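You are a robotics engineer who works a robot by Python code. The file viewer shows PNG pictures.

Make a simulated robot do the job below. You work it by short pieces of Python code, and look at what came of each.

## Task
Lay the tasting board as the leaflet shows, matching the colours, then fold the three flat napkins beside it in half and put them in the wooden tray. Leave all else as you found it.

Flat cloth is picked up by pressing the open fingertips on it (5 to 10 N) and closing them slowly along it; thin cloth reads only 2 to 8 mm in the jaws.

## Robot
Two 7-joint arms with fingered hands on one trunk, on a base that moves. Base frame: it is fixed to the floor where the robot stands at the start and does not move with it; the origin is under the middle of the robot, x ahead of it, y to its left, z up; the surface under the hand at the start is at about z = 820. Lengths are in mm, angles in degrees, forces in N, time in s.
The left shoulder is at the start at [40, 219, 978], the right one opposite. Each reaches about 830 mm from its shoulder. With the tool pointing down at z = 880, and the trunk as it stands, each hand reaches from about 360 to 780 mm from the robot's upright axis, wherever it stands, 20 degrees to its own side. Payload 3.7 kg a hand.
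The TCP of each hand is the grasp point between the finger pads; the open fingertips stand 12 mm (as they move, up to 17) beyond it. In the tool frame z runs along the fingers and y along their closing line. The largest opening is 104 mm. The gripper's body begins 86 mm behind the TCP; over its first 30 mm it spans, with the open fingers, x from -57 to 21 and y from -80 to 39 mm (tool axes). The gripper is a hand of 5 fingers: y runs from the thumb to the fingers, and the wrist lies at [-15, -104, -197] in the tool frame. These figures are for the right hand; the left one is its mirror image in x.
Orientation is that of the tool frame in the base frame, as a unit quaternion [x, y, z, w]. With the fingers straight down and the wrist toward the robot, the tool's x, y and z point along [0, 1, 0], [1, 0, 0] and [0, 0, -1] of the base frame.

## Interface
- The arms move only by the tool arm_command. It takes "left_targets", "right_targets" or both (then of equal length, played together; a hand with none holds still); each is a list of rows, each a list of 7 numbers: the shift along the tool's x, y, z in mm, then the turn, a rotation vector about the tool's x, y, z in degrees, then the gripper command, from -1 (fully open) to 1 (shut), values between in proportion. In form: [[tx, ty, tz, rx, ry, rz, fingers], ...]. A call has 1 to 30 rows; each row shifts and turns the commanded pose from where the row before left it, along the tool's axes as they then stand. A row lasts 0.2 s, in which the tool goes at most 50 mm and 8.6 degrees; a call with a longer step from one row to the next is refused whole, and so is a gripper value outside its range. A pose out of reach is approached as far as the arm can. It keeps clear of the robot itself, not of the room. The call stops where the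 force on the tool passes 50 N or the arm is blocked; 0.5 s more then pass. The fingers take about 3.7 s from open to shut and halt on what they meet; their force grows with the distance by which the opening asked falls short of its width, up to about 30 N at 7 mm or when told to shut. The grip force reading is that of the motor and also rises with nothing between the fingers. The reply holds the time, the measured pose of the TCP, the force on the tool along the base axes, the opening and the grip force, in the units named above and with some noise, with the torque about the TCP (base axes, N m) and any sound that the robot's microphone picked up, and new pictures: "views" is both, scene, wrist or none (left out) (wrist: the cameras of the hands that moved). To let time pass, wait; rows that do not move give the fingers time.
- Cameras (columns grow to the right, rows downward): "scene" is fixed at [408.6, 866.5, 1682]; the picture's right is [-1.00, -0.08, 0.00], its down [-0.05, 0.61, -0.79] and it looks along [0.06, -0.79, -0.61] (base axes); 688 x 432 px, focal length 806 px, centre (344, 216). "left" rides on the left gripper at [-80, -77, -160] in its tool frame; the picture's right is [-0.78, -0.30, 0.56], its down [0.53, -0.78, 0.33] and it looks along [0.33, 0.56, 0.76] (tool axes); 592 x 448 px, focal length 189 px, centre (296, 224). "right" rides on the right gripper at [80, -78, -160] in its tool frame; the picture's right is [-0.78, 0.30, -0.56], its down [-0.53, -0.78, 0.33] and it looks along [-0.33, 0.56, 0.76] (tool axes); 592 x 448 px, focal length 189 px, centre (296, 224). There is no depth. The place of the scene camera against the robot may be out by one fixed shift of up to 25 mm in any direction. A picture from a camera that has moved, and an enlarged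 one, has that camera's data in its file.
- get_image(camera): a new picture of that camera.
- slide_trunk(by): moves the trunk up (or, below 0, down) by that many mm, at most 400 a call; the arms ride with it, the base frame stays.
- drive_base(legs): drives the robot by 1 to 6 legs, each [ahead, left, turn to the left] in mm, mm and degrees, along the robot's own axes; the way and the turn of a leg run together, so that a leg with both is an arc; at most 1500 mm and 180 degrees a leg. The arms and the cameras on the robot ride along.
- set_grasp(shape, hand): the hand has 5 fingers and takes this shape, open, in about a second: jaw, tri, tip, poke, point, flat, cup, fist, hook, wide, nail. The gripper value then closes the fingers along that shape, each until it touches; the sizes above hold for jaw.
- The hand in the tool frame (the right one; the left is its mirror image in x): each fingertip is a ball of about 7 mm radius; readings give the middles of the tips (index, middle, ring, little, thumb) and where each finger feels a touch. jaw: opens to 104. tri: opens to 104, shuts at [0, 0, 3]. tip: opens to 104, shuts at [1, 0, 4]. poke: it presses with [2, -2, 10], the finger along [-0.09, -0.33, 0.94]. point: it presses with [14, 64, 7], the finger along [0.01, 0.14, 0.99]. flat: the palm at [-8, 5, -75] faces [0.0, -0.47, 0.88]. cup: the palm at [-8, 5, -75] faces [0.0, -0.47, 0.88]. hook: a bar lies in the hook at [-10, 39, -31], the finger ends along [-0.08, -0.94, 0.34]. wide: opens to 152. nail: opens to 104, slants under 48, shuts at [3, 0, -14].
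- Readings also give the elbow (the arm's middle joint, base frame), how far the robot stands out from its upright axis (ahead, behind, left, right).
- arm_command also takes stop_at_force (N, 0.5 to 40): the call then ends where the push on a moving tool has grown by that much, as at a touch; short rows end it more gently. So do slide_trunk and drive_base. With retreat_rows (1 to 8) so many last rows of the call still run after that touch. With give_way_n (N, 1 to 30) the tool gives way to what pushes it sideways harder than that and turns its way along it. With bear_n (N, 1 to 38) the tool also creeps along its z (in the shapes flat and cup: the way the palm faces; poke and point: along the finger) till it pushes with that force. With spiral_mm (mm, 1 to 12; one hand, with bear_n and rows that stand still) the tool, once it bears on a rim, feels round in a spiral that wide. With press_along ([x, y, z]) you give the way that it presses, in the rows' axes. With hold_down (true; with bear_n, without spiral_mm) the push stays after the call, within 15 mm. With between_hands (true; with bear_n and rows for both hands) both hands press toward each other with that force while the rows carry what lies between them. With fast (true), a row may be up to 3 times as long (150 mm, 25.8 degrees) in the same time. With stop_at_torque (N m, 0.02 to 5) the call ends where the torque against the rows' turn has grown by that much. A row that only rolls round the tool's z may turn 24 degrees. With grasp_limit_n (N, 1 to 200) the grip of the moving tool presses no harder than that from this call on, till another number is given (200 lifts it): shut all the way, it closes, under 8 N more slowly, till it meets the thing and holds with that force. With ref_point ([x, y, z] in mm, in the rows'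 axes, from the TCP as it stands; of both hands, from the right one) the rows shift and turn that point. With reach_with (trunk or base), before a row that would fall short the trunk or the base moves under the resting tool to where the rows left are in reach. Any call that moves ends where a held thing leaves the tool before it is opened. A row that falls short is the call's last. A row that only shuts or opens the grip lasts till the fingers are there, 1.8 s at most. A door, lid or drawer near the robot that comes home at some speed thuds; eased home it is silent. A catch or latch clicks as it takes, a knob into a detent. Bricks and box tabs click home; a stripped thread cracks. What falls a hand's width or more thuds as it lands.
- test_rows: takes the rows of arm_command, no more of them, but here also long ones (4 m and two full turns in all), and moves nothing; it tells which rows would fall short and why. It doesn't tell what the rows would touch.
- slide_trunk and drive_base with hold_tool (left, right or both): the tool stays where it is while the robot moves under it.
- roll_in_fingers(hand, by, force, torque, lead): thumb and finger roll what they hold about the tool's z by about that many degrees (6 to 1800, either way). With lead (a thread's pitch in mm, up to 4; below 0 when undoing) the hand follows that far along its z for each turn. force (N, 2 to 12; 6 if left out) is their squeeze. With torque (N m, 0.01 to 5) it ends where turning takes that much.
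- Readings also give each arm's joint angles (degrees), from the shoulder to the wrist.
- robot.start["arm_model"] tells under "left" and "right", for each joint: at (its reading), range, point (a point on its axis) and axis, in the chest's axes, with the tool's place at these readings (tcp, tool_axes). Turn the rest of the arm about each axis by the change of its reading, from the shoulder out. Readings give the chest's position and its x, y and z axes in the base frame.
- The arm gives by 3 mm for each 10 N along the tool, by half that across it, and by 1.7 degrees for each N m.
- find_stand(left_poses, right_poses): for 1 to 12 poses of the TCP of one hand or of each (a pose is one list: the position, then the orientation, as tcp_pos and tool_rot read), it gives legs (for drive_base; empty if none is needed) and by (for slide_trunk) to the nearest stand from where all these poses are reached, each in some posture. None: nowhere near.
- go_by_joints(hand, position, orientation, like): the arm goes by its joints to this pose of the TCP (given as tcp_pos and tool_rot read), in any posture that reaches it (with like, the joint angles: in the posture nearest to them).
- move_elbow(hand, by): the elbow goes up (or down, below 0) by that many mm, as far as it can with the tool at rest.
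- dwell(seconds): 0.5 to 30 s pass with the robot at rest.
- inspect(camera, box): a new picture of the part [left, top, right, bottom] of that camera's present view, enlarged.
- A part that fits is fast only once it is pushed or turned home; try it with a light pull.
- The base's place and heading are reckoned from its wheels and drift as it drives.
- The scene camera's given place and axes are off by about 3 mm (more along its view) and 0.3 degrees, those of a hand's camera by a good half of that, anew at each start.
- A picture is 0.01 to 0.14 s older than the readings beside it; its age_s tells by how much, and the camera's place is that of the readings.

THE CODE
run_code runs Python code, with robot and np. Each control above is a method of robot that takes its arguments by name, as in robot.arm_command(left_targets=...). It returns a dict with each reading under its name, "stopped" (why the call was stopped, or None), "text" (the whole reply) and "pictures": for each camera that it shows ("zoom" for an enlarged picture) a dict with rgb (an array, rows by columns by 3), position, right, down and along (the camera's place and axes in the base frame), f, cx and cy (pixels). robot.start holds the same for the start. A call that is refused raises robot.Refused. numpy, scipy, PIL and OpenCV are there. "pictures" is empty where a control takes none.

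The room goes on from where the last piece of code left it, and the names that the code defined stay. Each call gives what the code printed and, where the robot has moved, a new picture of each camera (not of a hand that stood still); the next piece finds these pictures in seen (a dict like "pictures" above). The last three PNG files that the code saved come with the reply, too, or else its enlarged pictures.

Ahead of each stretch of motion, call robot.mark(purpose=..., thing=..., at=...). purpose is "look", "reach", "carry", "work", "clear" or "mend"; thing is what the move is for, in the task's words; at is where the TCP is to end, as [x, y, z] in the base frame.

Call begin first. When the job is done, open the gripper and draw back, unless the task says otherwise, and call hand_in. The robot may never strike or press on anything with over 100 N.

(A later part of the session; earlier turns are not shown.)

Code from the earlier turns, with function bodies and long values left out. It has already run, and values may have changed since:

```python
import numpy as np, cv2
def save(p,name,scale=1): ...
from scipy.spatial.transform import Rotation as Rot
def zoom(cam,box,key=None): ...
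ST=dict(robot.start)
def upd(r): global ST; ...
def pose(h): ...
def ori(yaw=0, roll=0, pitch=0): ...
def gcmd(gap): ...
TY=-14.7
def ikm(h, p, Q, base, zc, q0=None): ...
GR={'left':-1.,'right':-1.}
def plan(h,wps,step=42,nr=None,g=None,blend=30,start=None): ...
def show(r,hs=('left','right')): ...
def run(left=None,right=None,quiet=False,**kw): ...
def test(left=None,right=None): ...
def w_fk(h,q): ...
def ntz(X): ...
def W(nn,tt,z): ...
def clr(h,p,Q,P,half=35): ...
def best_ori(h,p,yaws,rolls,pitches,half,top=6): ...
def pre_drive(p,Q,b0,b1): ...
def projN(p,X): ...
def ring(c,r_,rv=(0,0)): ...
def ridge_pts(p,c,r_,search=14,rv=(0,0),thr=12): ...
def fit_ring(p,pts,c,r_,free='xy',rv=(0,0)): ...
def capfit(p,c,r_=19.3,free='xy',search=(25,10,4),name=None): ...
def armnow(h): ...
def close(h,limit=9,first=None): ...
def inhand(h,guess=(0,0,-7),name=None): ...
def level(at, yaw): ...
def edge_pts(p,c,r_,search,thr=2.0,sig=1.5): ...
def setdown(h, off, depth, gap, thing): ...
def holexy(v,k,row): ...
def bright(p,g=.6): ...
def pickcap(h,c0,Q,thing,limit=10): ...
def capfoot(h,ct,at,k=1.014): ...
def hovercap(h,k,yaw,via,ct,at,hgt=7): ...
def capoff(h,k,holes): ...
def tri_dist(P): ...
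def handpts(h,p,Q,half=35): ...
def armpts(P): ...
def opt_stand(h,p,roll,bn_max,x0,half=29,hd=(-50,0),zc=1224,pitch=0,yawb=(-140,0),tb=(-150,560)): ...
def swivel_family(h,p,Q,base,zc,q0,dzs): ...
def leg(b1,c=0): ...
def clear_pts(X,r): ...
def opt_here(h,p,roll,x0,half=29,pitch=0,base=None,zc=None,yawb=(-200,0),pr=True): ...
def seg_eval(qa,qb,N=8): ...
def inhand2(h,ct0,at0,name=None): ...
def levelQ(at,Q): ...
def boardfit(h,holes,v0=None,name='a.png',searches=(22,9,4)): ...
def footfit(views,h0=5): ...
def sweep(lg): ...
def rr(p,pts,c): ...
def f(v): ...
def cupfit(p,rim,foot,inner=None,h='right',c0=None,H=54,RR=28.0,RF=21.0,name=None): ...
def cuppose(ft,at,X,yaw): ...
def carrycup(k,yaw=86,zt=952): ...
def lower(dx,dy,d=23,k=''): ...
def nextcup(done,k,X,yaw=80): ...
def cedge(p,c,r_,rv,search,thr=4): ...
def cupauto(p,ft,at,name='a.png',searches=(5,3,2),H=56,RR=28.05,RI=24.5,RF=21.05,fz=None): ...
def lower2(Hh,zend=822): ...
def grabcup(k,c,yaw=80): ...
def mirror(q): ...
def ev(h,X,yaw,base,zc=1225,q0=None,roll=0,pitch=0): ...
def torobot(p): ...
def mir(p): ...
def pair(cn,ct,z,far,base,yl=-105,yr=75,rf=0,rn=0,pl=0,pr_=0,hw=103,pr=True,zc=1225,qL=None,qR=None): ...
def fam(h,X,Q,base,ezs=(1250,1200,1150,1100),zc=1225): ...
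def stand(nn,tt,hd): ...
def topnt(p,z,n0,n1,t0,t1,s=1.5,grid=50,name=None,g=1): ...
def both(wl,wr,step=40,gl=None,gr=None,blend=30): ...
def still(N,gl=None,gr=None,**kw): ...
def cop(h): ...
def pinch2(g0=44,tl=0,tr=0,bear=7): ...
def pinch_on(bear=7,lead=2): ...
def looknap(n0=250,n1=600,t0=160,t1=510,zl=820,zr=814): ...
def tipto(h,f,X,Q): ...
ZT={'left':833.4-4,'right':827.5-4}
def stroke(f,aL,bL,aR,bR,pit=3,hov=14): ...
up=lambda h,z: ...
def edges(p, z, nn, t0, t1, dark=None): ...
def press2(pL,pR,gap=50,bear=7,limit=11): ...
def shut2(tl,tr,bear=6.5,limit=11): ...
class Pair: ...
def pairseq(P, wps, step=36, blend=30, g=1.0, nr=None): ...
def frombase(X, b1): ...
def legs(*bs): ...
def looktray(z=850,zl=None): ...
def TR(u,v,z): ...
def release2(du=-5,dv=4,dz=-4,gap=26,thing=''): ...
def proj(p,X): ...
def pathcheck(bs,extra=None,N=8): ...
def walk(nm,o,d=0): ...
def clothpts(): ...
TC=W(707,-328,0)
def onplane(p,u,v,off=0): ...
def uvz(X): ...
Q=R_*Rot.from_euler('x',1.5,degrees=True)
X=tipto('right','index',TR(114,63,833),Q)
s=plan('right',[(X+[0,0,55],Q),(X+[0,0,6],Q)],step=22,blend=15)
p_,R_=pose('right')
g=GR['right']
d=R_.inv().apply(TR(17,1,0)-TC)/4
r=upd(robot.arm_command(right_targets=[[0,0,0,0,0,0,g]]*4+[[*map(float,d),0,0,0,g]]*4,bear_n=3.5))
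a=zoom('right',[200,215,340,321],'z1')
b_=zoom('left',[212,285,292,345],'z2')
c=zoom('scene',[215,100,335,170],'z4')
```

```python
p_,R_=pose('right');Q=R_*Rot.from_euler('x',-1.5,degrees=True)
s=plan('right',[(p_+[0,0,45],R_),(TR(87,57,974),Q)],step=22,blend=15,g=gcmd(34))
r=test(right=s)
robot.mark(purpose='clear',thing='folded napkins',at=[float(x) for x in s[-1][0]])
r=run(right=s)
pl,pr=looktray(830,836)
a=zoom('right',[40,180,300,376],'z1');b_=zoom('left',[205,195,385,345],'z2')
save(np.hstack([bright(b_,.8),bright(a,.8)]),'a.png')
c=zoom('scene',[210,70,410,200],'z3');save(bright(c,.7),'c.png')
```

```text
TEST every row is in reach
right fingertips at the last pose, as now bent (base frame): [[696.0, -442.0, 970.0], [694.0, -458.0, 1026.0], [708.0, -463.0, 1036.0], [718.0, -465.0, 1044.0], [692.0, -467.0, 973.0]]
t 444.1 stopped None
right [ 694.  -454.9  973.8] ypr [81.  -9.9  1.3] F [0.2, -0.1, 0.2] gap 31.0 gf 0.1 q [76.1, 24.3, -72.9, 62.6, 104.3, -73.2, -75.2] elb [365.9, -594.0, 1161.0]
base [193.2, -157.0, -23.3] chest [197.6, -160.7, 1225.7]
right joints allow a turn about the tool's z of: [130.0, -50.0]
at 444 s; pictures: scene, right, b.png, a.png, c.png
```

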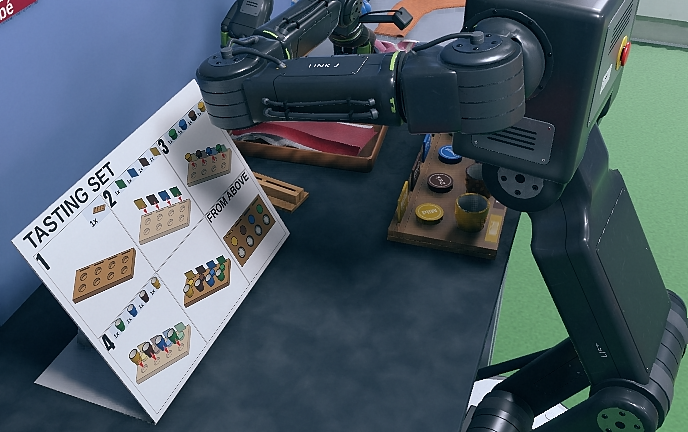

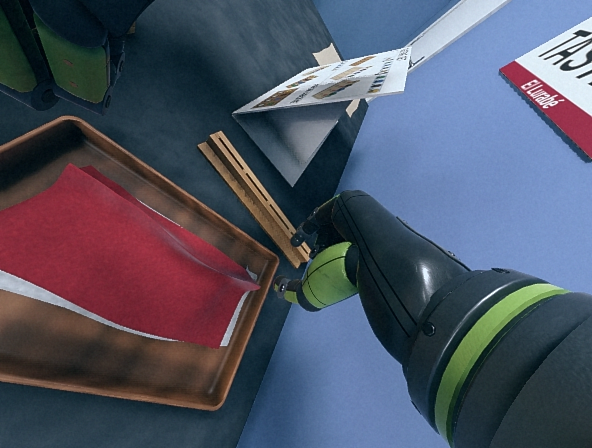

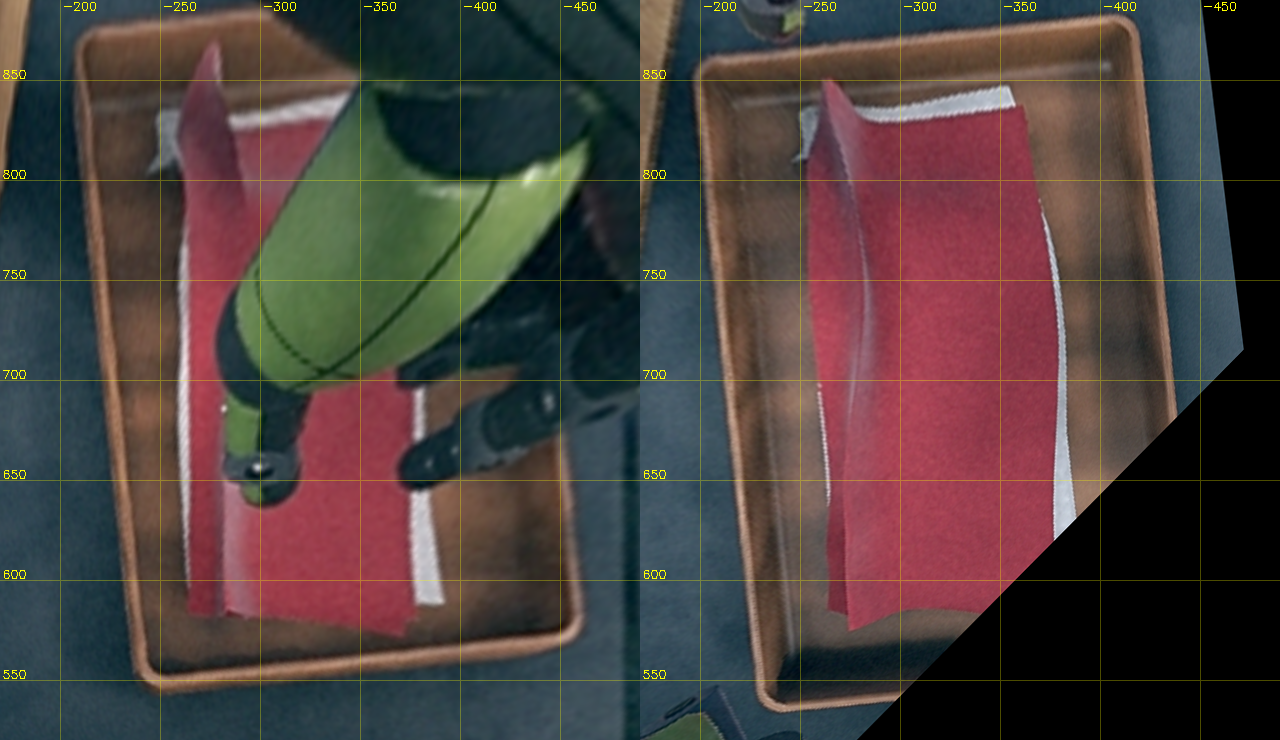

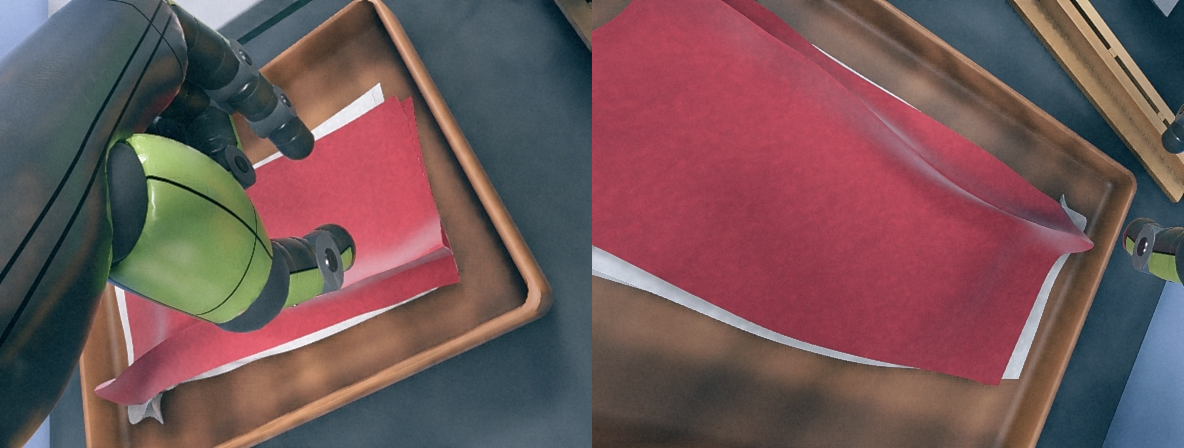

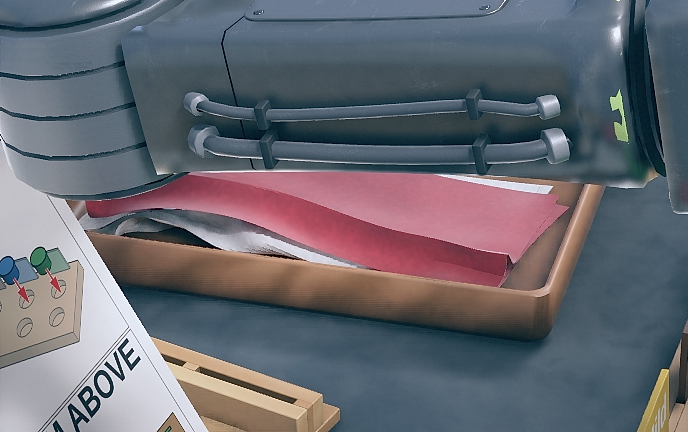

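```python
qRn=np.array(ST['right_joint angles']);qLn=np.array(ST['left_joint angles'])
for base in[(215,435,10),(200,450,10),(170,470,10),(150,490,5),(120,510,5),(150,490,15),(200,450,20),(220,430,0),(170,470,25)]:
    d=np.hypot(base[0]-300,base[1]-750)
    L,R,dd=pair(735,657,830,'right',base,yl=-100,yr=72,rf=10,hw=105,qL=qLn,qR=qRn);print('   leg',round(d),'elbR',ntz(R['P'][3]).round(),'elbL',ntz(L['P'][3]).round())
```

```text
right (215, 435, 10) (735, 657, 830) L e0 m43 lf218 w245 q[ 58  20 -73  68  96 -70 -74] | R e0 m31 lf19 w46 q[ 63   8 -66  35  80 -46 -52] aa 68
   leg 326 elbR [ 613.  350. 1092.] elbL [ 358.  846. 1071.]
right (200, 450, 10) (735, 657, 830) L e0 m39 lf218 w245 q[ 59  16 -73  64  96 -70 -74] | R e0 m29 lf30 w46 q[ 64   8 -63  31  82 -47 -57] aa 68
   leg 316 elbR [ 599.  366. 1095.] elbL [ 358.  844. 1071.]
right (170, 470, 10) (735, 657, 830) L e0 m32 lf218 w245 q[ 61   9 -73  53  96 -71 -77] | R e3 m8 lf64 w46 q[ 68   2 -57  10  89 -49 -75] aa 68
   leg 309 elbR [ 566.  421. 1120.] elbL [ 355.  831. 1078.]
right (150, 490, 5) (735, 657, 830) L e0 m34 lf218 w245 q[ 60  11 -71  54  95 -69 -74] | R e26 m6 lf72 w46 q[ 70  -2 -61   8  93 -48 -79] aa 68
   leg 300 elbR [ 534.  425. 1125.] elbL [ 359.  845. 1075.]
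right (120, 510, 5) (735, 657, 830) L e0 m25 lf218 w245 q[ 63   2 -72  39  97 -70 -80] | R e42 m6 lf78 w46 q[ 70   1 -64   8  98 -48 -82] aa 68
   leg 300 elbR [ 510.  433. 1126.] elbL [ 355.  821. 1089.]
right (150, 490, 15) (735, 657, 830) L e0 m15 lf218 w245 q[ 65  -8 -76  31 101 -72 -87] | R e0 m21 lf56 w46 q[ 63  14 -48  23  79 -52 -70] aa 68
   leg 300 elbR [ 569.  409. 1098.] elbL [ 353.  790. 1099.]
right (200, 450, 20) (735, 657, 830) L e0 m23 lf218 w245 q[ 63   0 -78  47  99 -73 -83] | R e0 m51 lf-0 w46 q[ 57  28 -61  53  76 -46 -42] aa 68
   leg 316 elbR [ 635.  327. 1078.] elbL [ 351.  801. 1086.]
right (220, 430, 0) (735, 657, 830) L e0 m48 lf218 w245 q[ 52  36 -67  81  95 -67 -68] | R e15 m6 lf54 w46 q[ 69 -14 -64   8  87 -44 -70] aa 68
   leg 330 elbR [ 566.  393. 1123.] elbL [ 368.  874. 1067.]
right (170, 470, 25) (735, 657, 830) L e5 m0 lf218 w246 q[  68  -23  -83   11  108  -75 -100] | R e0 m52 lf10 w46 q[ 54  36 -57  54  80 -47 -47] aa 68
   leg 309 elbR [ 621.  340. 1080.] elbL [ 353.  724. 1120.]
at 444 s; pictures: none, as the robot has not moved
```

```python
def rep(h,X,yaw,base,roll,q0):
    o=ev(h,X,yaw,base,1225,q0,roll=roll);return f"{h[0]} e{o['e']:.0f} m{o['m']:.0f} lf{o['leaf']:.0f} q{o['q'].round().astype(int)}"
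for base in[(60,540,-8),(40,570,-10),(20,600,-12),(0,650,-14.7),(40,570,-15)]:
    print(base,'leg',round(np.hypot(base[0]-300,base[1]-750)))
    for ro in(10,15,20):print('   start roll',ro,rep('left',W(630,657,833),TY-90,base,ro,qLn))
    for cn in(450,490):
        print('   ',end='');pair(cn,657,830,'right',base,yl=TY-90,yr=TY+90,rf=0,hw=105,qL=qLn,qR=qRn)
```

```text
(60, 540, -8) leg 319
   start roll 10 l e0 m38 lf218 q[ 59  15 -63  49  91 -63 -81]
   start roll 15 l e0 m42 lf218 q[ 58  19 -66  57  90 -57 -79]
   start roll 20 l e0 m45 lf218 q[ 58  22 -70  63  90 -50 -78]
   right (60, 540, -8) (450, 657, 830) L e0 m26 lf330 w521 q[ 39  48 -70 118  74 -57 -39] | R e0 m34 lf162 w311 q[ 58  11 -73  65  81 -55 -41] aa 98
   right (60, 540, -8) (490, 657, 830) L e0 m34 lf304 w481 q[ 44  44 -72 110  79 -57 -43] | R e0 m29 lf140 w271 q[ 61   6 -72  50  87 -56 -52] aa 98
(40, 570, -10) leg 316
   start roll 10 l e0 m34 lf218 q[ 63  11 -67  42  94 -61 -82]
   start roll 15 l e0 m38 lf218 q[ 60  15 -67  51  91 -56 -80]
   start roll 20 l e0 m40 lf218 q[ 57  17 -65  57  86 -52 -78]
   right (40, 570, -10) (450, 657, 830) L e0 m28 lf330 w521 q[ 40  44 -70 116  72 -58 -35] | R e0 m33 lf162 w311 q[ 58  10 -71  60  85 -57 -49] aa 98
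   right (40, 570, -10) (490, 657, 830) L e0 m37 lf304 w481 q[ 45  41 -72 107  77 -57 -39] | R e0 m27 lf140 w271 q[ 62   4 -70  42  91 -59 -61] aa 98
(20, 600, -12) leg 318
   start roll 10 l e0 m28 lf218 q[ 64   5 -63  32  91 -62 -85]
   start roll 15 l e0 m33 lf218 q[ 61  10 -65  43  89 -56 -81]
   start roll 20 l e0 m37 lf218 q[ 60  14 -68  51  88 -50 -79]
   right (20, 600, -12) (450, 657, 830) L e0 m32 lf330 w521 q[ 42  39 -71 112  70 -58 -32] | R e0 m32 lf162 w311 q[ 60   9 -70  53  88 -60 -57] aa 98
   right (20, 600, -12) (490, 657, 830) L e0 m40 lf304 w481 q[ 45  36 -71 104  75 -58 -37] | R e0 m23 lf140 w271 q[ 65   0 -68  30  94 -62 -71] aa 98
(0, 650, -14.7) leg 316
   start roll 10 l e2 m9 lf218 q[ 68  -6 -61  11  94 -60 -93]
   start roll 15 l e0 m26 lf218 q[ 64   3 -65  31  91 -54 -83]
   start roll 20 l e0 m31 lf218 q[ 61   8 -66  42  86 -49 -79]
   right (0, 650, -14.7) (450, 657, 830) L e0 m36 lf330 w521 q[ 48  34 -78 108  68 -54 -24] | R e0 m31 lf162 w311 q[ 61   8 -67  45  92 -64 -67] aa 98
   right (0, 650, -14.7) (490, 657, 830) L e0 m45 lf304 w481 q[ 47  30 -71  99  72 -58 -33] | R e4 m8 lf142 w276 q[ 69  -7 -63  10  96 -67 -87] aa 98
(40, 570, -15) leg 316
   start roll 10 l e0 m43 lf218 q[ 59  20 -64  52  92 -60 -76]
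   start roll 15 l e0 m46 lf218 q[ 56  23 -63  59  87 -56 -75]
   start roll 20 l e0 m48 lf218 q[ 54  25 -63  65  84 -51 -73]
   right (40, 570, -15) (450, 657, 830) L e0 m25 lf330 w521 q[ 36  49 -67 119  70 -55 -32] | R e0 m26 lf162 w311 q[ 61   3 -75  52  89 -57 -54] aa 98
   right (40, 570, -15) (490, 657, 830) L e0 m32 lf304 w481 q[ 42  46 -69 112  76 -55 -37] | R e0 m16 lf140 w271 q[ 65  -7 -73  28  97 -60 -69] aa 98
at 444 s; pictures: none, as the robot has not moved
```

```python
bN=stand(22,572,-15);bs=[stand(10,100,-22),bN]
pathcheck(bs,N=6)
base=(22,572,-15)
for ro in(12,16):print('   start roll',ro,rep('left',W(630,657,833),TY-90,base,ro,qLn))
for cn in(430,450):pair(cn,657,830,'right',base,yl=TY-90,yr=TY+90,rf=0,hw=105,qL=qLn,qR=qRn)
```

```text
[184. -62.] -23 leg 820  | left hand lf 213 w 340 | left arm lf 143 w 299 | right hand lf 147 w 145 | right arm lf 252 w 146
[141. -21.] -23 leg 787  | left hand lf 224 w 382 | left arm lf 183 w 343 | right hand lf 109 w 187 | right arm lf 218 w 188
[97. 19.] -23 leg 758  | left hand lf 233 w 424 | left arm lf 224 w 387 | right hand lf 75 w 230 | right arm lf 194 w 230
[54. 60.] -22 leg 733  | left hand lf 245 w 467 | left arm lf 264 w 432 | right hand lf 65 w 273 | right arm lf 184 w 272
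[ 10. 100.] -22 leg 712  | left hand lf 268 w 510 | left arm lf 304 w 477 | right hand lf 92 w 316 | right arm lf 188 w 315
[ 17. 194.] -21 leg 624  | left hand lf 252 w 499 | left arm lf 307 w 475 | right hand lf 87 w 306 | right arm lf 145 w 302
[ 22. 289.] -19 leg 539  | left hand lf 248 w 490 | left arm lf 326 w 477 | right hand lf 84 w 299 | right arm lf 139 w 292
[ 24. 383.] -18 leg 459  | left hand lf 246 w 483 | left arm lf 326 w 480 | right hand lf 82 w 295 | right arm lf 135 w 284
[ 24. 478.] -16 leg 388  | left hand lf 246 w 480 | left arm lf 331 w 487 | right hand lf 83 w 290 | right arm lf 134 w 279
[ 22. 572.] -15 leg 330  | left hand lf 250 w 478 | left arm lf 359 w 495 | right hand lf 111 w 289 | right arm lf 136 w 277
   start roll 12 l e0 m41 lf218 q[ 61  18 -66  47  94 -58 -81]
   start roll 16 l e0 m43 lf218 q[ 59  20 -66  53  91 -54 -79]
right (22, 572, -15) (430, 657, 830) L e0 m24 lf344 w541 q[ 38  49 -70 120  69 -54 -31] | R e0 m27 lf175 w331 q[ 61   4 -75  53  88 -57 -53] aa 98
right (22, 572, -15) (450, 657, 830) L e0 m28 lf330 w521 q[ 38  47 -67 116  72 -56 -34] | R e0 m23 lf162 w311 q[ 63   0 -74  43  92 -58 -60] aa 98
at 444 s; pictures: none, as the robot has not moved
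```

```python
bs=[stand(0,95,-22),bN]
robot.mark(purpose='reach',thing='tan napkin',at=[float(x) for x in W(630,657,840)])
r=upd(robot.drive_base(legs=legs(*bs)));show(r)
print(ntz(pose('left')[0]),ntz(pose('right')[0]));armnow('right')
looknap(560,910,480,830)
```

```text
t 449.2 stopped None
left [499.1 344.7 979.2] ypr [-90.1   0.   -0.1] F [-0.4, -0.1, -0.3] gap 25.5 gf 0.1 q [79.3, 13.5, -87.8, 105.7, 68.5, -56.9, 18.9] elb [572.0, 737.0, 1169.1]
right [708.7 342.9 974.1] ypr [90.1 -9.8  1.3] F [0.3, 0.0, 0.0] gap 31.0 gf 0.1 q [76.2, 24.2, -72.8, 62.4, 104.3, -73.2, -75.3] elb [406.9, 154.0, 1161.0]
base [164.8, 558.4, -13.9] chest [171.6, 554.8, 1225.6]
[395.3 460.1 979.2] [598.5 511.5 974.1]
clear: hand leaf 122 strut 179 wall 288 | arm leaf 136 strut 174 wall 276 elbow ntz [ 358.  254. 1161.]
at 449 s; pictures: scene, right, left, a.png, b.png
```

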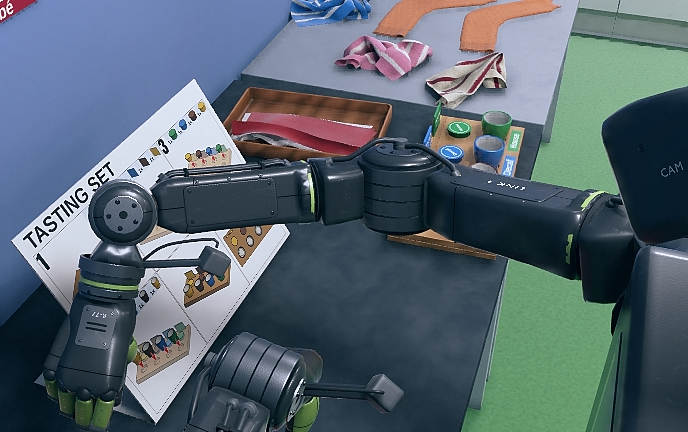

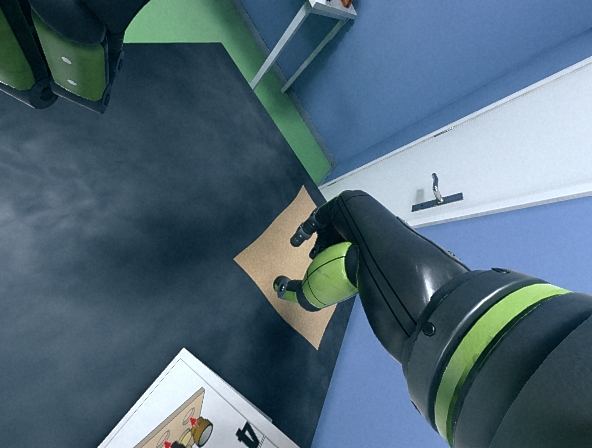

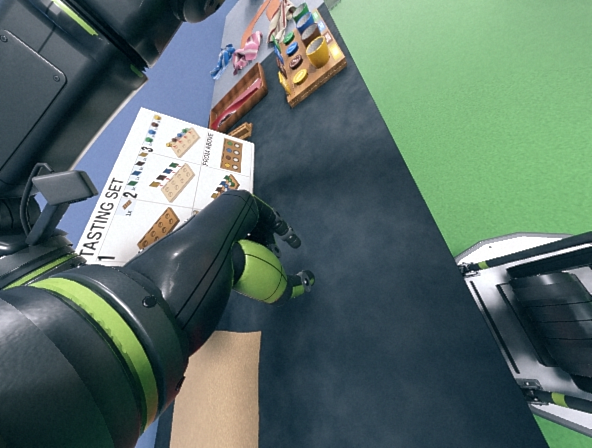

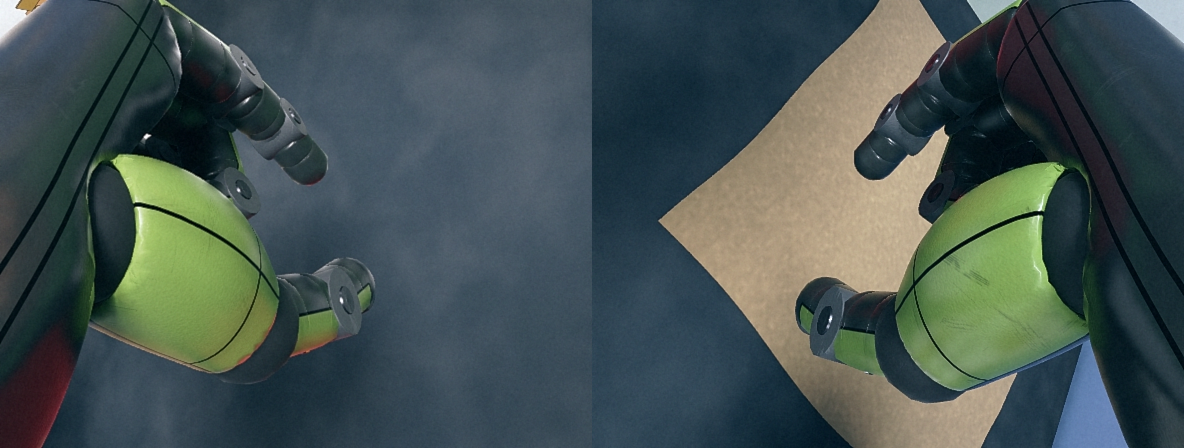

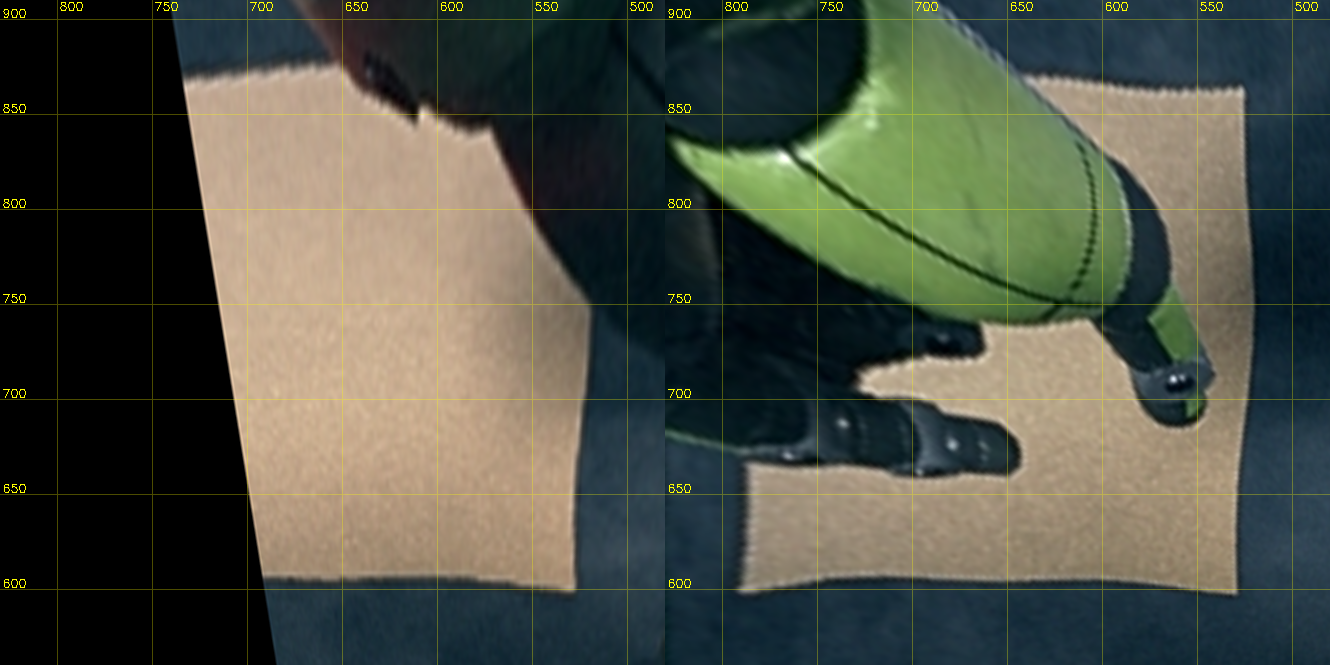

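```python
def armdist(hm,seq):
    ho='right' if hm=='left' else 'left';p,R,Pq=w_fk(ho,ST[ho+'_joint angles']);a=handpts(ho,*pose(ho),20);c=armpts(Pq);A=np.r_[a[0],c[0]];RA=np.r_[a[1],c[1]]
    q=np.array(ST[hm+'_joint angles']);out=[]
    for X,Q,_ in seq:
        q,e,Pm=ikm(hm,X,Q,tuple(ST['robot x, y, heading']),ST['chest position'][2],q)
        a=handpts(hm,X,Q,26);c=armpts(Pm);B=np.r_[a[0],c[0]];RB=np.r_[a[1],c[1]]
        out.append((round(np.min(np.linalg.norm(A[:,None]-B[None],axis=2)-RA[:,None]-RB[None])),round(e)))
    return out
Q0=ori(TY-90,12,-.6);g=gcmd(40)
X=W(632,658,ZT['left']+4+5)
s=plan('left',[(W(470,660,935),ori(TY-86,5,-.6)),(W(622,664,885),Q0),(X,Q0)],step=34,g=g,blend=40)
print(len(s),armdist('left',s));r=test(left=s)
```

```text
14 [(77, 0), (87, 0), (77, 0), (71, 0), (73, 0), (82, 0), (91, 0), (91, 0), (79, 0), (75, 0), (74, 0), (77, 0), (85, 0), (88, 0)]
TEST every row is in reach
left fingertips at the last pose, as now bent (base frame): [[774.0, 455.0, 835.0], [778.0, 480.0, 888.0], [793.0, 479.0, 898.0], [802.0, 479.0, 906.0], [784.0, 495.0, 836.0]]
at 449 s; pictures: scene
```

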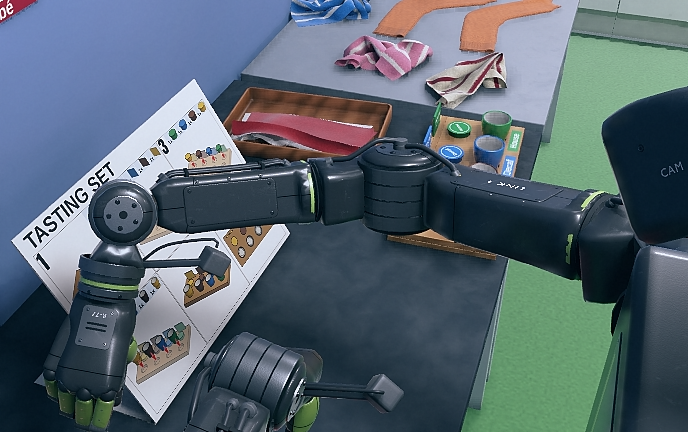

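```python
robot.mark(purpose='reach',thing='tan napkin',at=[float(x) for x in X])
r=run(left=s,grasp_limit_n=10)
if not r['stopped']:
    r=upd(robot.arm_command(left_targets=[[0,0,0,0,0,0,g]]*6,bear_n=4.5));show(r,['left']);cop('left');print(ntz(pose('left')[0]))
looknap(560,910,480,830)
```

```text
t 453.2 stopped None
left [779.5 475.3 838.8] ypr [-104.7   12.    -0.5] F [-0.6, 0.0, -0.3] gap 37.7 gf 0.1 q [66.4, 17.3, -78.3, 45.7, 105.7, -53.9, -81.8] elb [554.2, 763.1, 1107.1]
base [164.8, 558.4, -14.0] chest [172.3, 554.8, 1225.8]
left joints allow a turn about the tool's z of: [20.0, -30.0]
t 454.9 stopped None
left [780.9 474.9 834.5] ypr [-104.8   12.1   -0.4] F [-1.2, 0.6, 3.9] gap 42.0 gf 0.0 q [66.1, 16.3, -77.8, 43.6, 105.7, -54.1, -83.0] elb [553.0, 758.0, 1104.9]
base [164.8, 558.4, -14.0] chest [171.2, 554.6, 1225.8]
left_mean force: [-0.91, 0.24, 2.48]|left_touch: [-, -, -, -, [-3.9, -32.1, 11.9]]|right_mean force: [0.07, -0.1, 0.15]|left joints allow a turn about the tool's z of: [10.0, -30.0]
left F tool [-0.5 -0.2 -4.1] T [160.  95. -37.] centre of pressure x,y [ 23.3 -39.2]
[634.8 657.5 834.5]
at 455 s; pictures: scene, left, a.png, b.png
```

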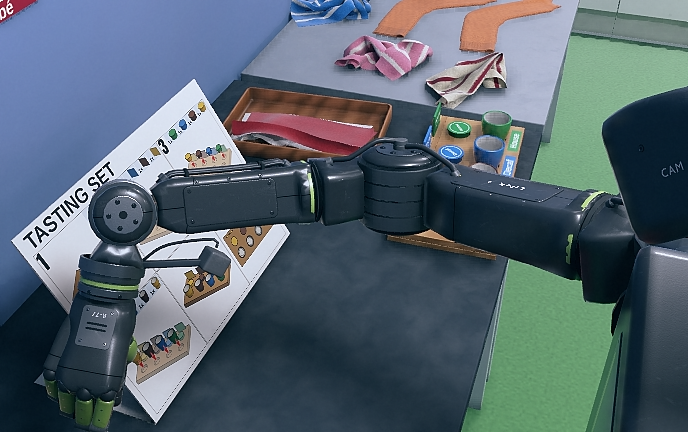

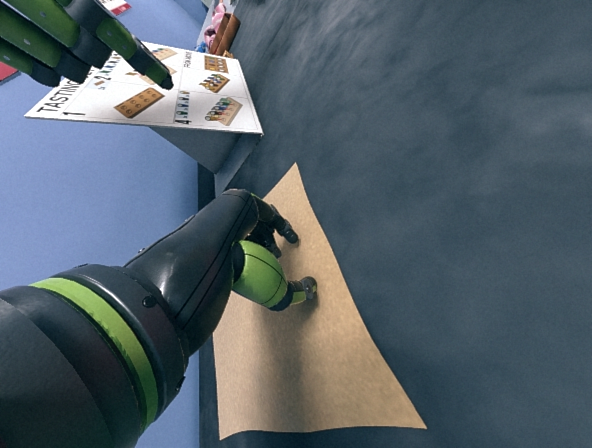

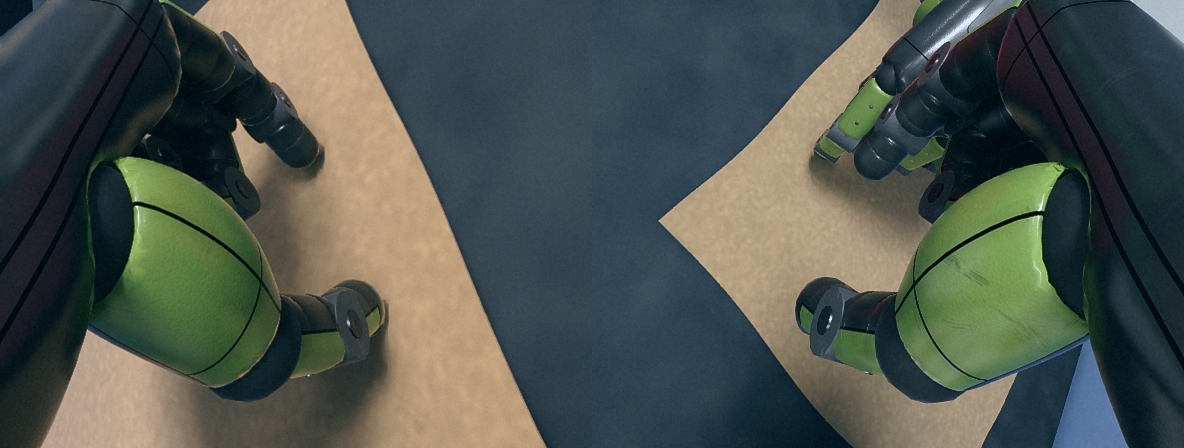

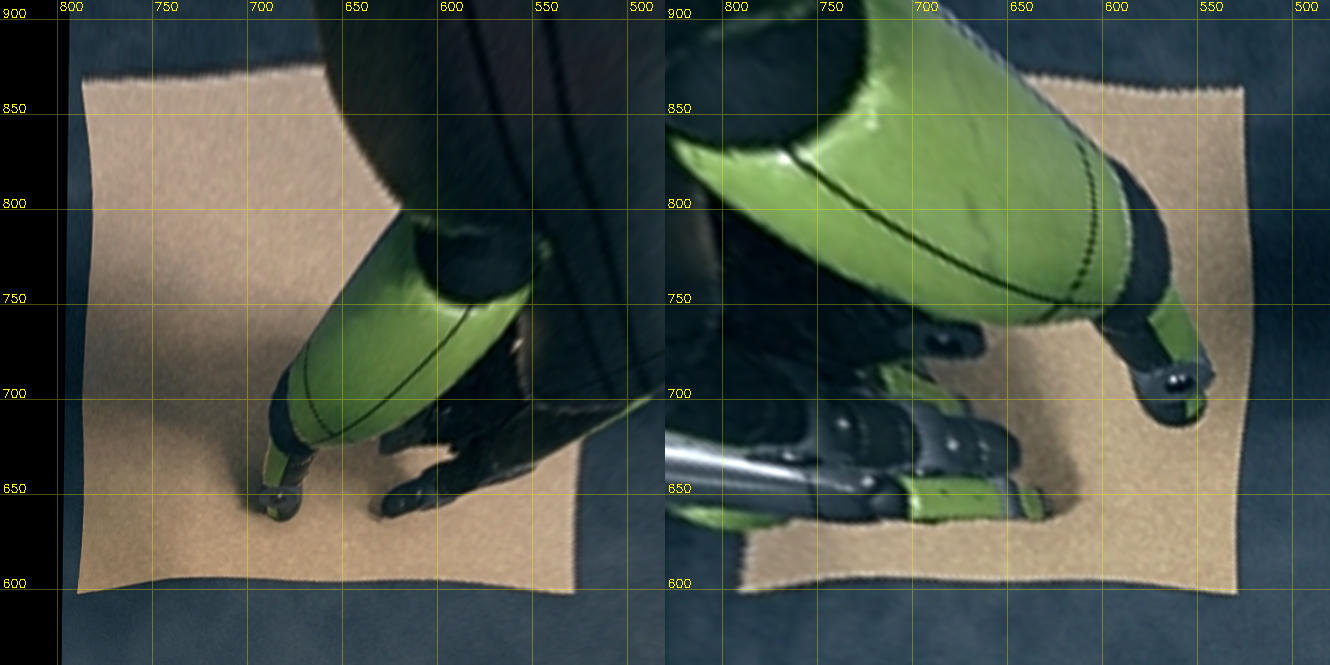

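```python
p_,R_=pose('left');Qe=ori(TY-90,0,-.3)
Xe=W(345,657.5,p_[2]-.7)
robot.mark(purpose='work',thing='tan napkin',at=[float(x) for x in Xe])
r=upd(robot.arm_command(left_targets=[[0,0,0,.4,0,0,g]]+[[0,0,0,0,0,0,g]]*1,bear_n=5));cop('left');print(ST.get('left_touch'))
p_,R_=pose('left');Qe=R_*Rot.from_euler('y',-12,degrees=True)
s=plan('left',[(W(345,657.5,p_[2]-.7),Qe)],step=15);print(len(s),[x[0] for x in armdist('left',s[::3])])
r=test(left=s)
```

```text
left F tool [ 0.1 -0.1 -5.4] T [ 23.  58. -36.] centre of pressure x,y [10.8 -4.3]
[[-1.3, 30.1, 11.8], None, None, None, [-2.3, -32.7, 11.9]]
21 [88, 90, 95, 108, 131, 160, 194]
TEST every row is in reach
left fingertips at the last pose, as now bent (base frame): [[493.0, 522.0, 827.0], [510.0, 550.0, 879.0], [526.0, 549.0, 886.0], [537.0, 548.0, 892.0], [507.0, 575.0, 827.0]]
at 456 s; pictures: scene
```

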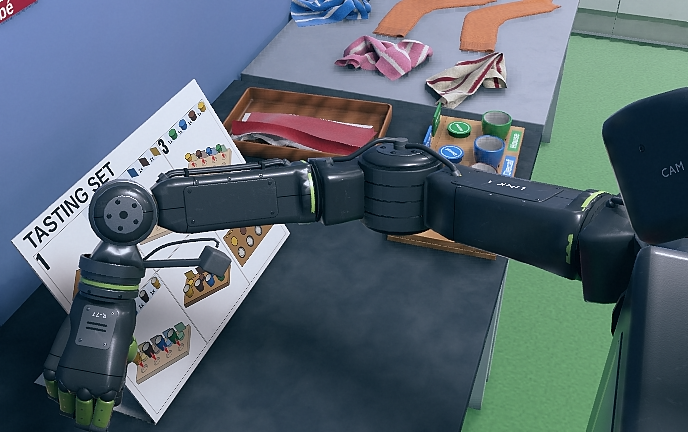

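```python
r=run(left=s,bear_n=5);cop('left');print(ntz(pose('left')[0]))
looknap(280,680,480,830)
```

```text
t 460.4 stopped None
left [503.8 547.  833.7] ypr [-104.9    0.6   -0. ] F [4.1, -1.2, 6.9] gap 39.4 gf 0.1 q [55.1, 47.8, -87.6, 115.7, 74.7, -45.2, -28.6] elb [495.1, 928.0, 1097.0]
base [164.8, 558.4, -14.0] chest [171.1, 555.1, 1225.9]
left joints allow a turn about the tool's z of: [190.0, -150.0]
left F tool [ 4.3  0.1 -6.9] T [180.  97.  92.] centre of pressure x,y [ 14.1 -26.3]
[348.5 656.9 833.7]
at 460 s; pictures: scene, left, a.png, b.png
```

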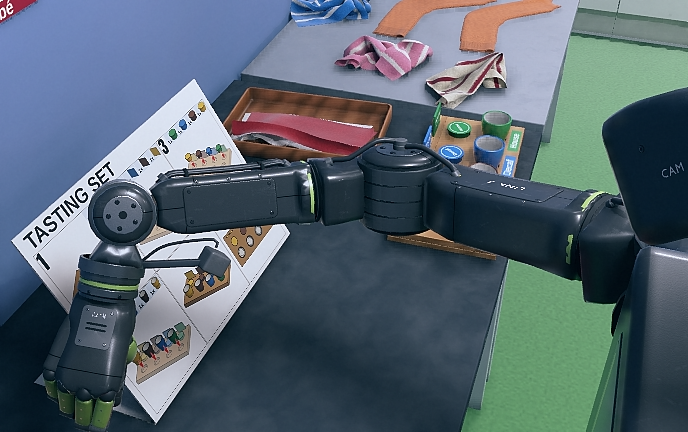

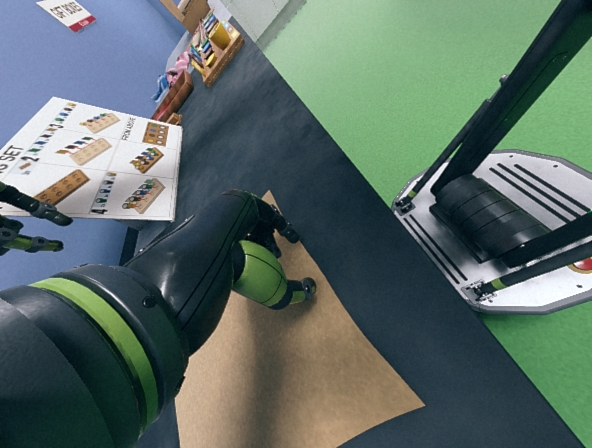

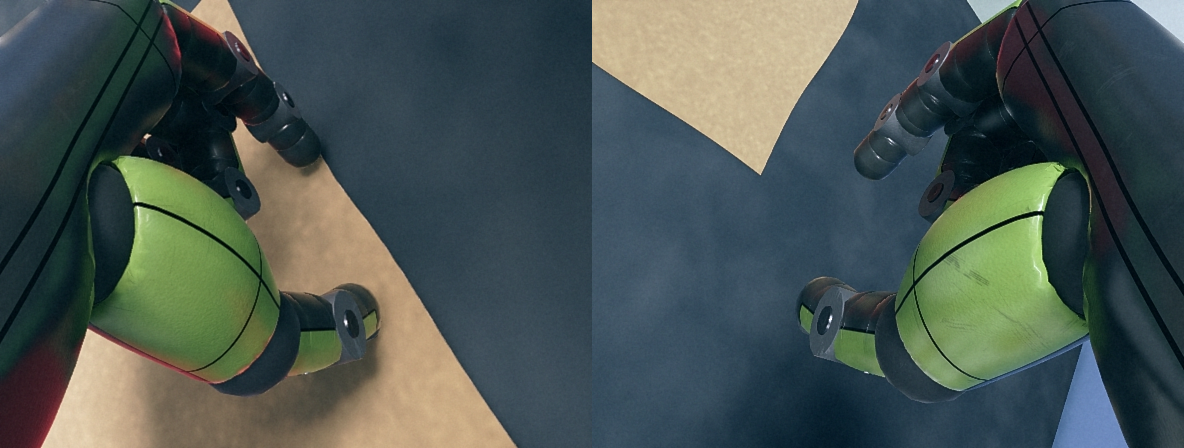

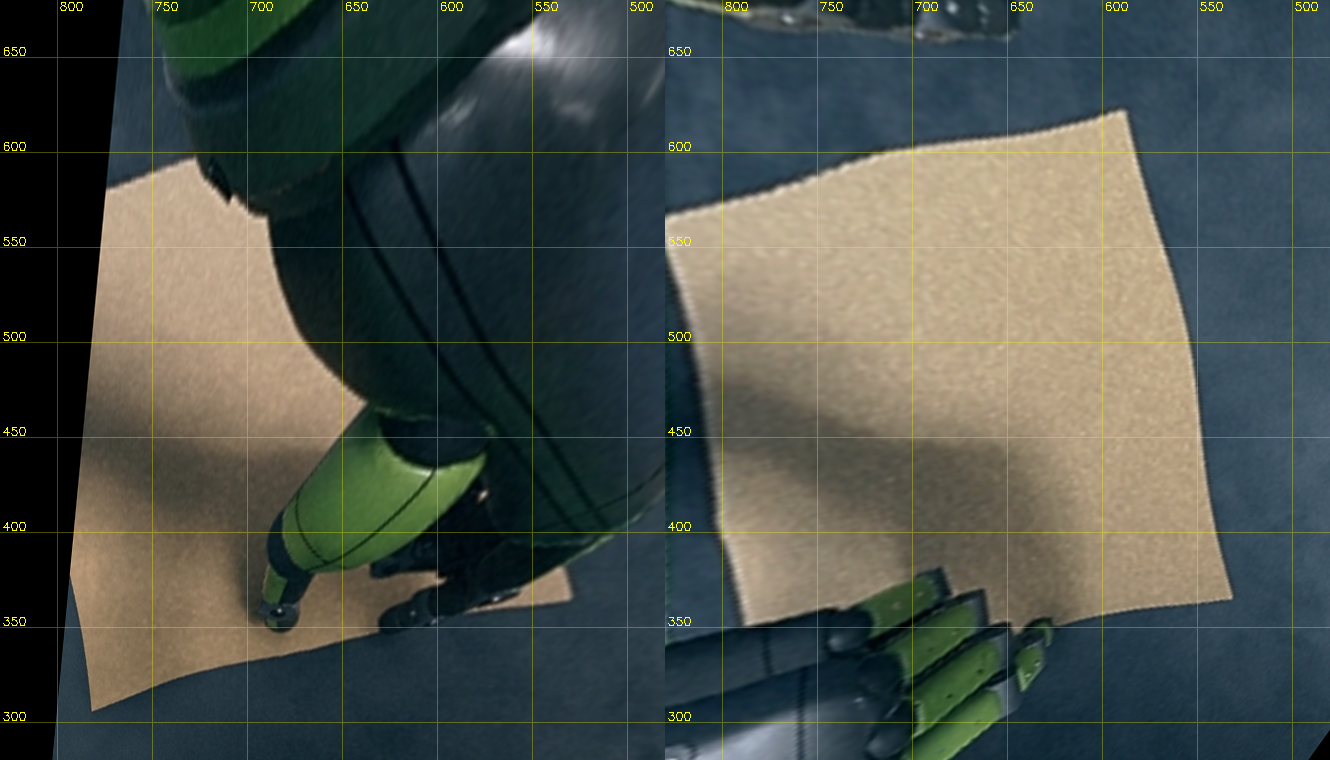

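```python
pl=robot.get_image(camera='left')['pictures']['left'];pr=robot.get_image(camera='right')['pictures']['right']
save(np.hstack([topnt(pl,820,280,650,500,880,1.8),topnt(pr,814,280,650,500,880,1.8)]),'b.png')
b0=ST['robot x, y, heading'];base=(*ntz(np.array([b0[0],b0[1],0]))[:2],b0[2]);print(base)
for yw in(88,82,76):
    for ro in(-8,-12,-16):print(yw,ro,rep('right',W(574,708,827),yw,base,ro,np.array(ST['right_joint angles'])))
print(rep('left',W(367,663,833),TY-90+12.5,base,0,np.array(ST['left_joint angles'])))
```

```text
(np.float64(17.707289401309055), np.float64(581.9416224176256), -14.0)
88 -8 r e1 m8 lf193 q[ 67 -15 -73  16 100 -60 -89]
88 -12 r e0 m15 lf197 q[ 64  -8 -76  31  96 -54 -82]
88 -16 r e0 m19 lf201 q[ 63  -4 -76  40  92 -50 -78]
82 -8 r e0 m14 lf198 q[ 65  -9 -76  29  96 -54 -75]
82 -12 r e0 m18 lf203 q[ 64  -5 -77  39  92 -50 -70]
82 -16 r e0 m21 lf209 q[ 62  -2 -78  46  86 -46 -66]
76 -8 r e0 m17 lf204 q[ 64  -6 -78  37  91 -50 -63]
76 -12 r e0 m20 lf211 q[ 63  -3 -78  44  86 -46 -58]
76 -16 r e0 m22 lf218 q[ 62  -1 -79  50  80 -43 -54]
l e0 m29 lf327 q[ 39  46 -68 115  64 -53 -19]
at 460 s; pictures: b.png
```

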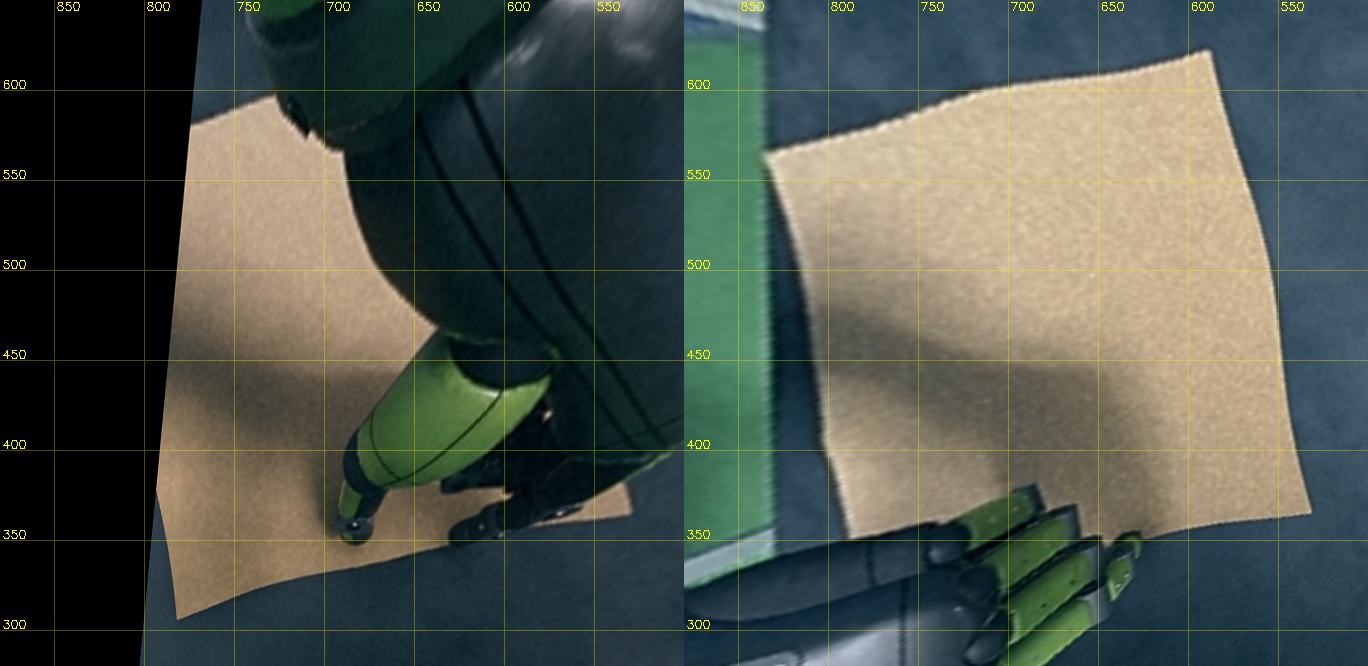

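```python
ang=12.3;QL=ori(TY-90+ang,0,-.15);QR=ori(TY+90+ang,-12,1.05)
pL=(366,662.5);pR=(573,708);g=gcmd(40)
pl_,Rl_=pose('left')
wl=[(pl_+[0,0,16],Rl_),(W(*pL,ZT['left']+22),QL)]
wr=[(W(580,660,915),QR),(W(*pR,ZT['right']+55),QR),(W(*pR,ZT['right']+22),QR)]
sL,sR=both(wl,wr,step=30,gl=g,gr=g,blend=14)
# the left hand leaves the cloth promptly
sL=plan('left',wl,nr=4,g=g,blend=5);sL+= [sL[-1]]*(len(sR)-4)
print(armdist('right',sR))
r=test(left=sL,right=sR)
if 'every row' in r['text']:
    robot.mark(purpose='reach',thing='tan napkin',at=[float(x) for x in W(*pR,ZT['right']+3)])
    r=run(left=sL,right=sR);print(ntz(pose('left')[0]),ntz(pose('right')[0]))
    looknap(280,650,510,860)
    print([ST['left_fingertips'][i] for i in(0,4)],[ST['right_fingertips'][i] for i in(0,4)])
```

```text
[(190, 0), (174, 0), (161, 0), (152, 0), (142, 0), (134, 0), (116, 0), (93, 0), (82, 0), (79, 0)]
TEST every row is in reach
left fingertips at the last pose, as now bent (base frame): [[517.0, 522.0, 843.0], [528.0, 553.0, 895.0], [545.0, 555.0, 902.0], [556.0, 557.0, 908.0], [521.0, 577.0, 844.0]]
right fingertips at the last pose, as now bent (base frame): [[735.0, 563.0, 839.0], [732.0, 537.0, 893.0], [747.0, 533.0, 905.0], [757.0, 531.0, 913.0], [734.0, 514.0, 842.0]]
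t 463.5 stopped None
left [518.8 548.6 847.2] ypr [-92.2  -0.5  -0.4] F [-0.5, 0.1, -0.3] gap 39.7 gf 0.1 q [53.9, 49.6, -84.5, 118.3, 66.3, -45.0, -11.7] elb [489.1, 937.0, 1098.1]
right [734.4 540.4 845. ] ypr [ 87.9 -12.    1.3] F [0.2, -0.1, 0.1] gap 35.4 gf 0.1 q [67.6, -4.7, -82.5, 40.2, 98.1, -52.4, -73.2] elb [447.1, 307.0, 1109.1]
base [164.8, 558.4, -14.0] chest [171.5, 556.9, 1226.3]
left joints allow a turn about the tool's z of: [190.0, -130.0]|right joints allow a turn about the tool's z of: [20.0, -10.0]
[362.6 662.3 847.2] [573.2 709.1 845. ]
[[-1.0, 28.2, 4.5], [0.1, -28.5, 3.5]] [[-0.1, 26.7, 5.5], [0.2, -27.8, 2.3]]
at 464 s; pictures: scene, right, left, a.png, b.png
```

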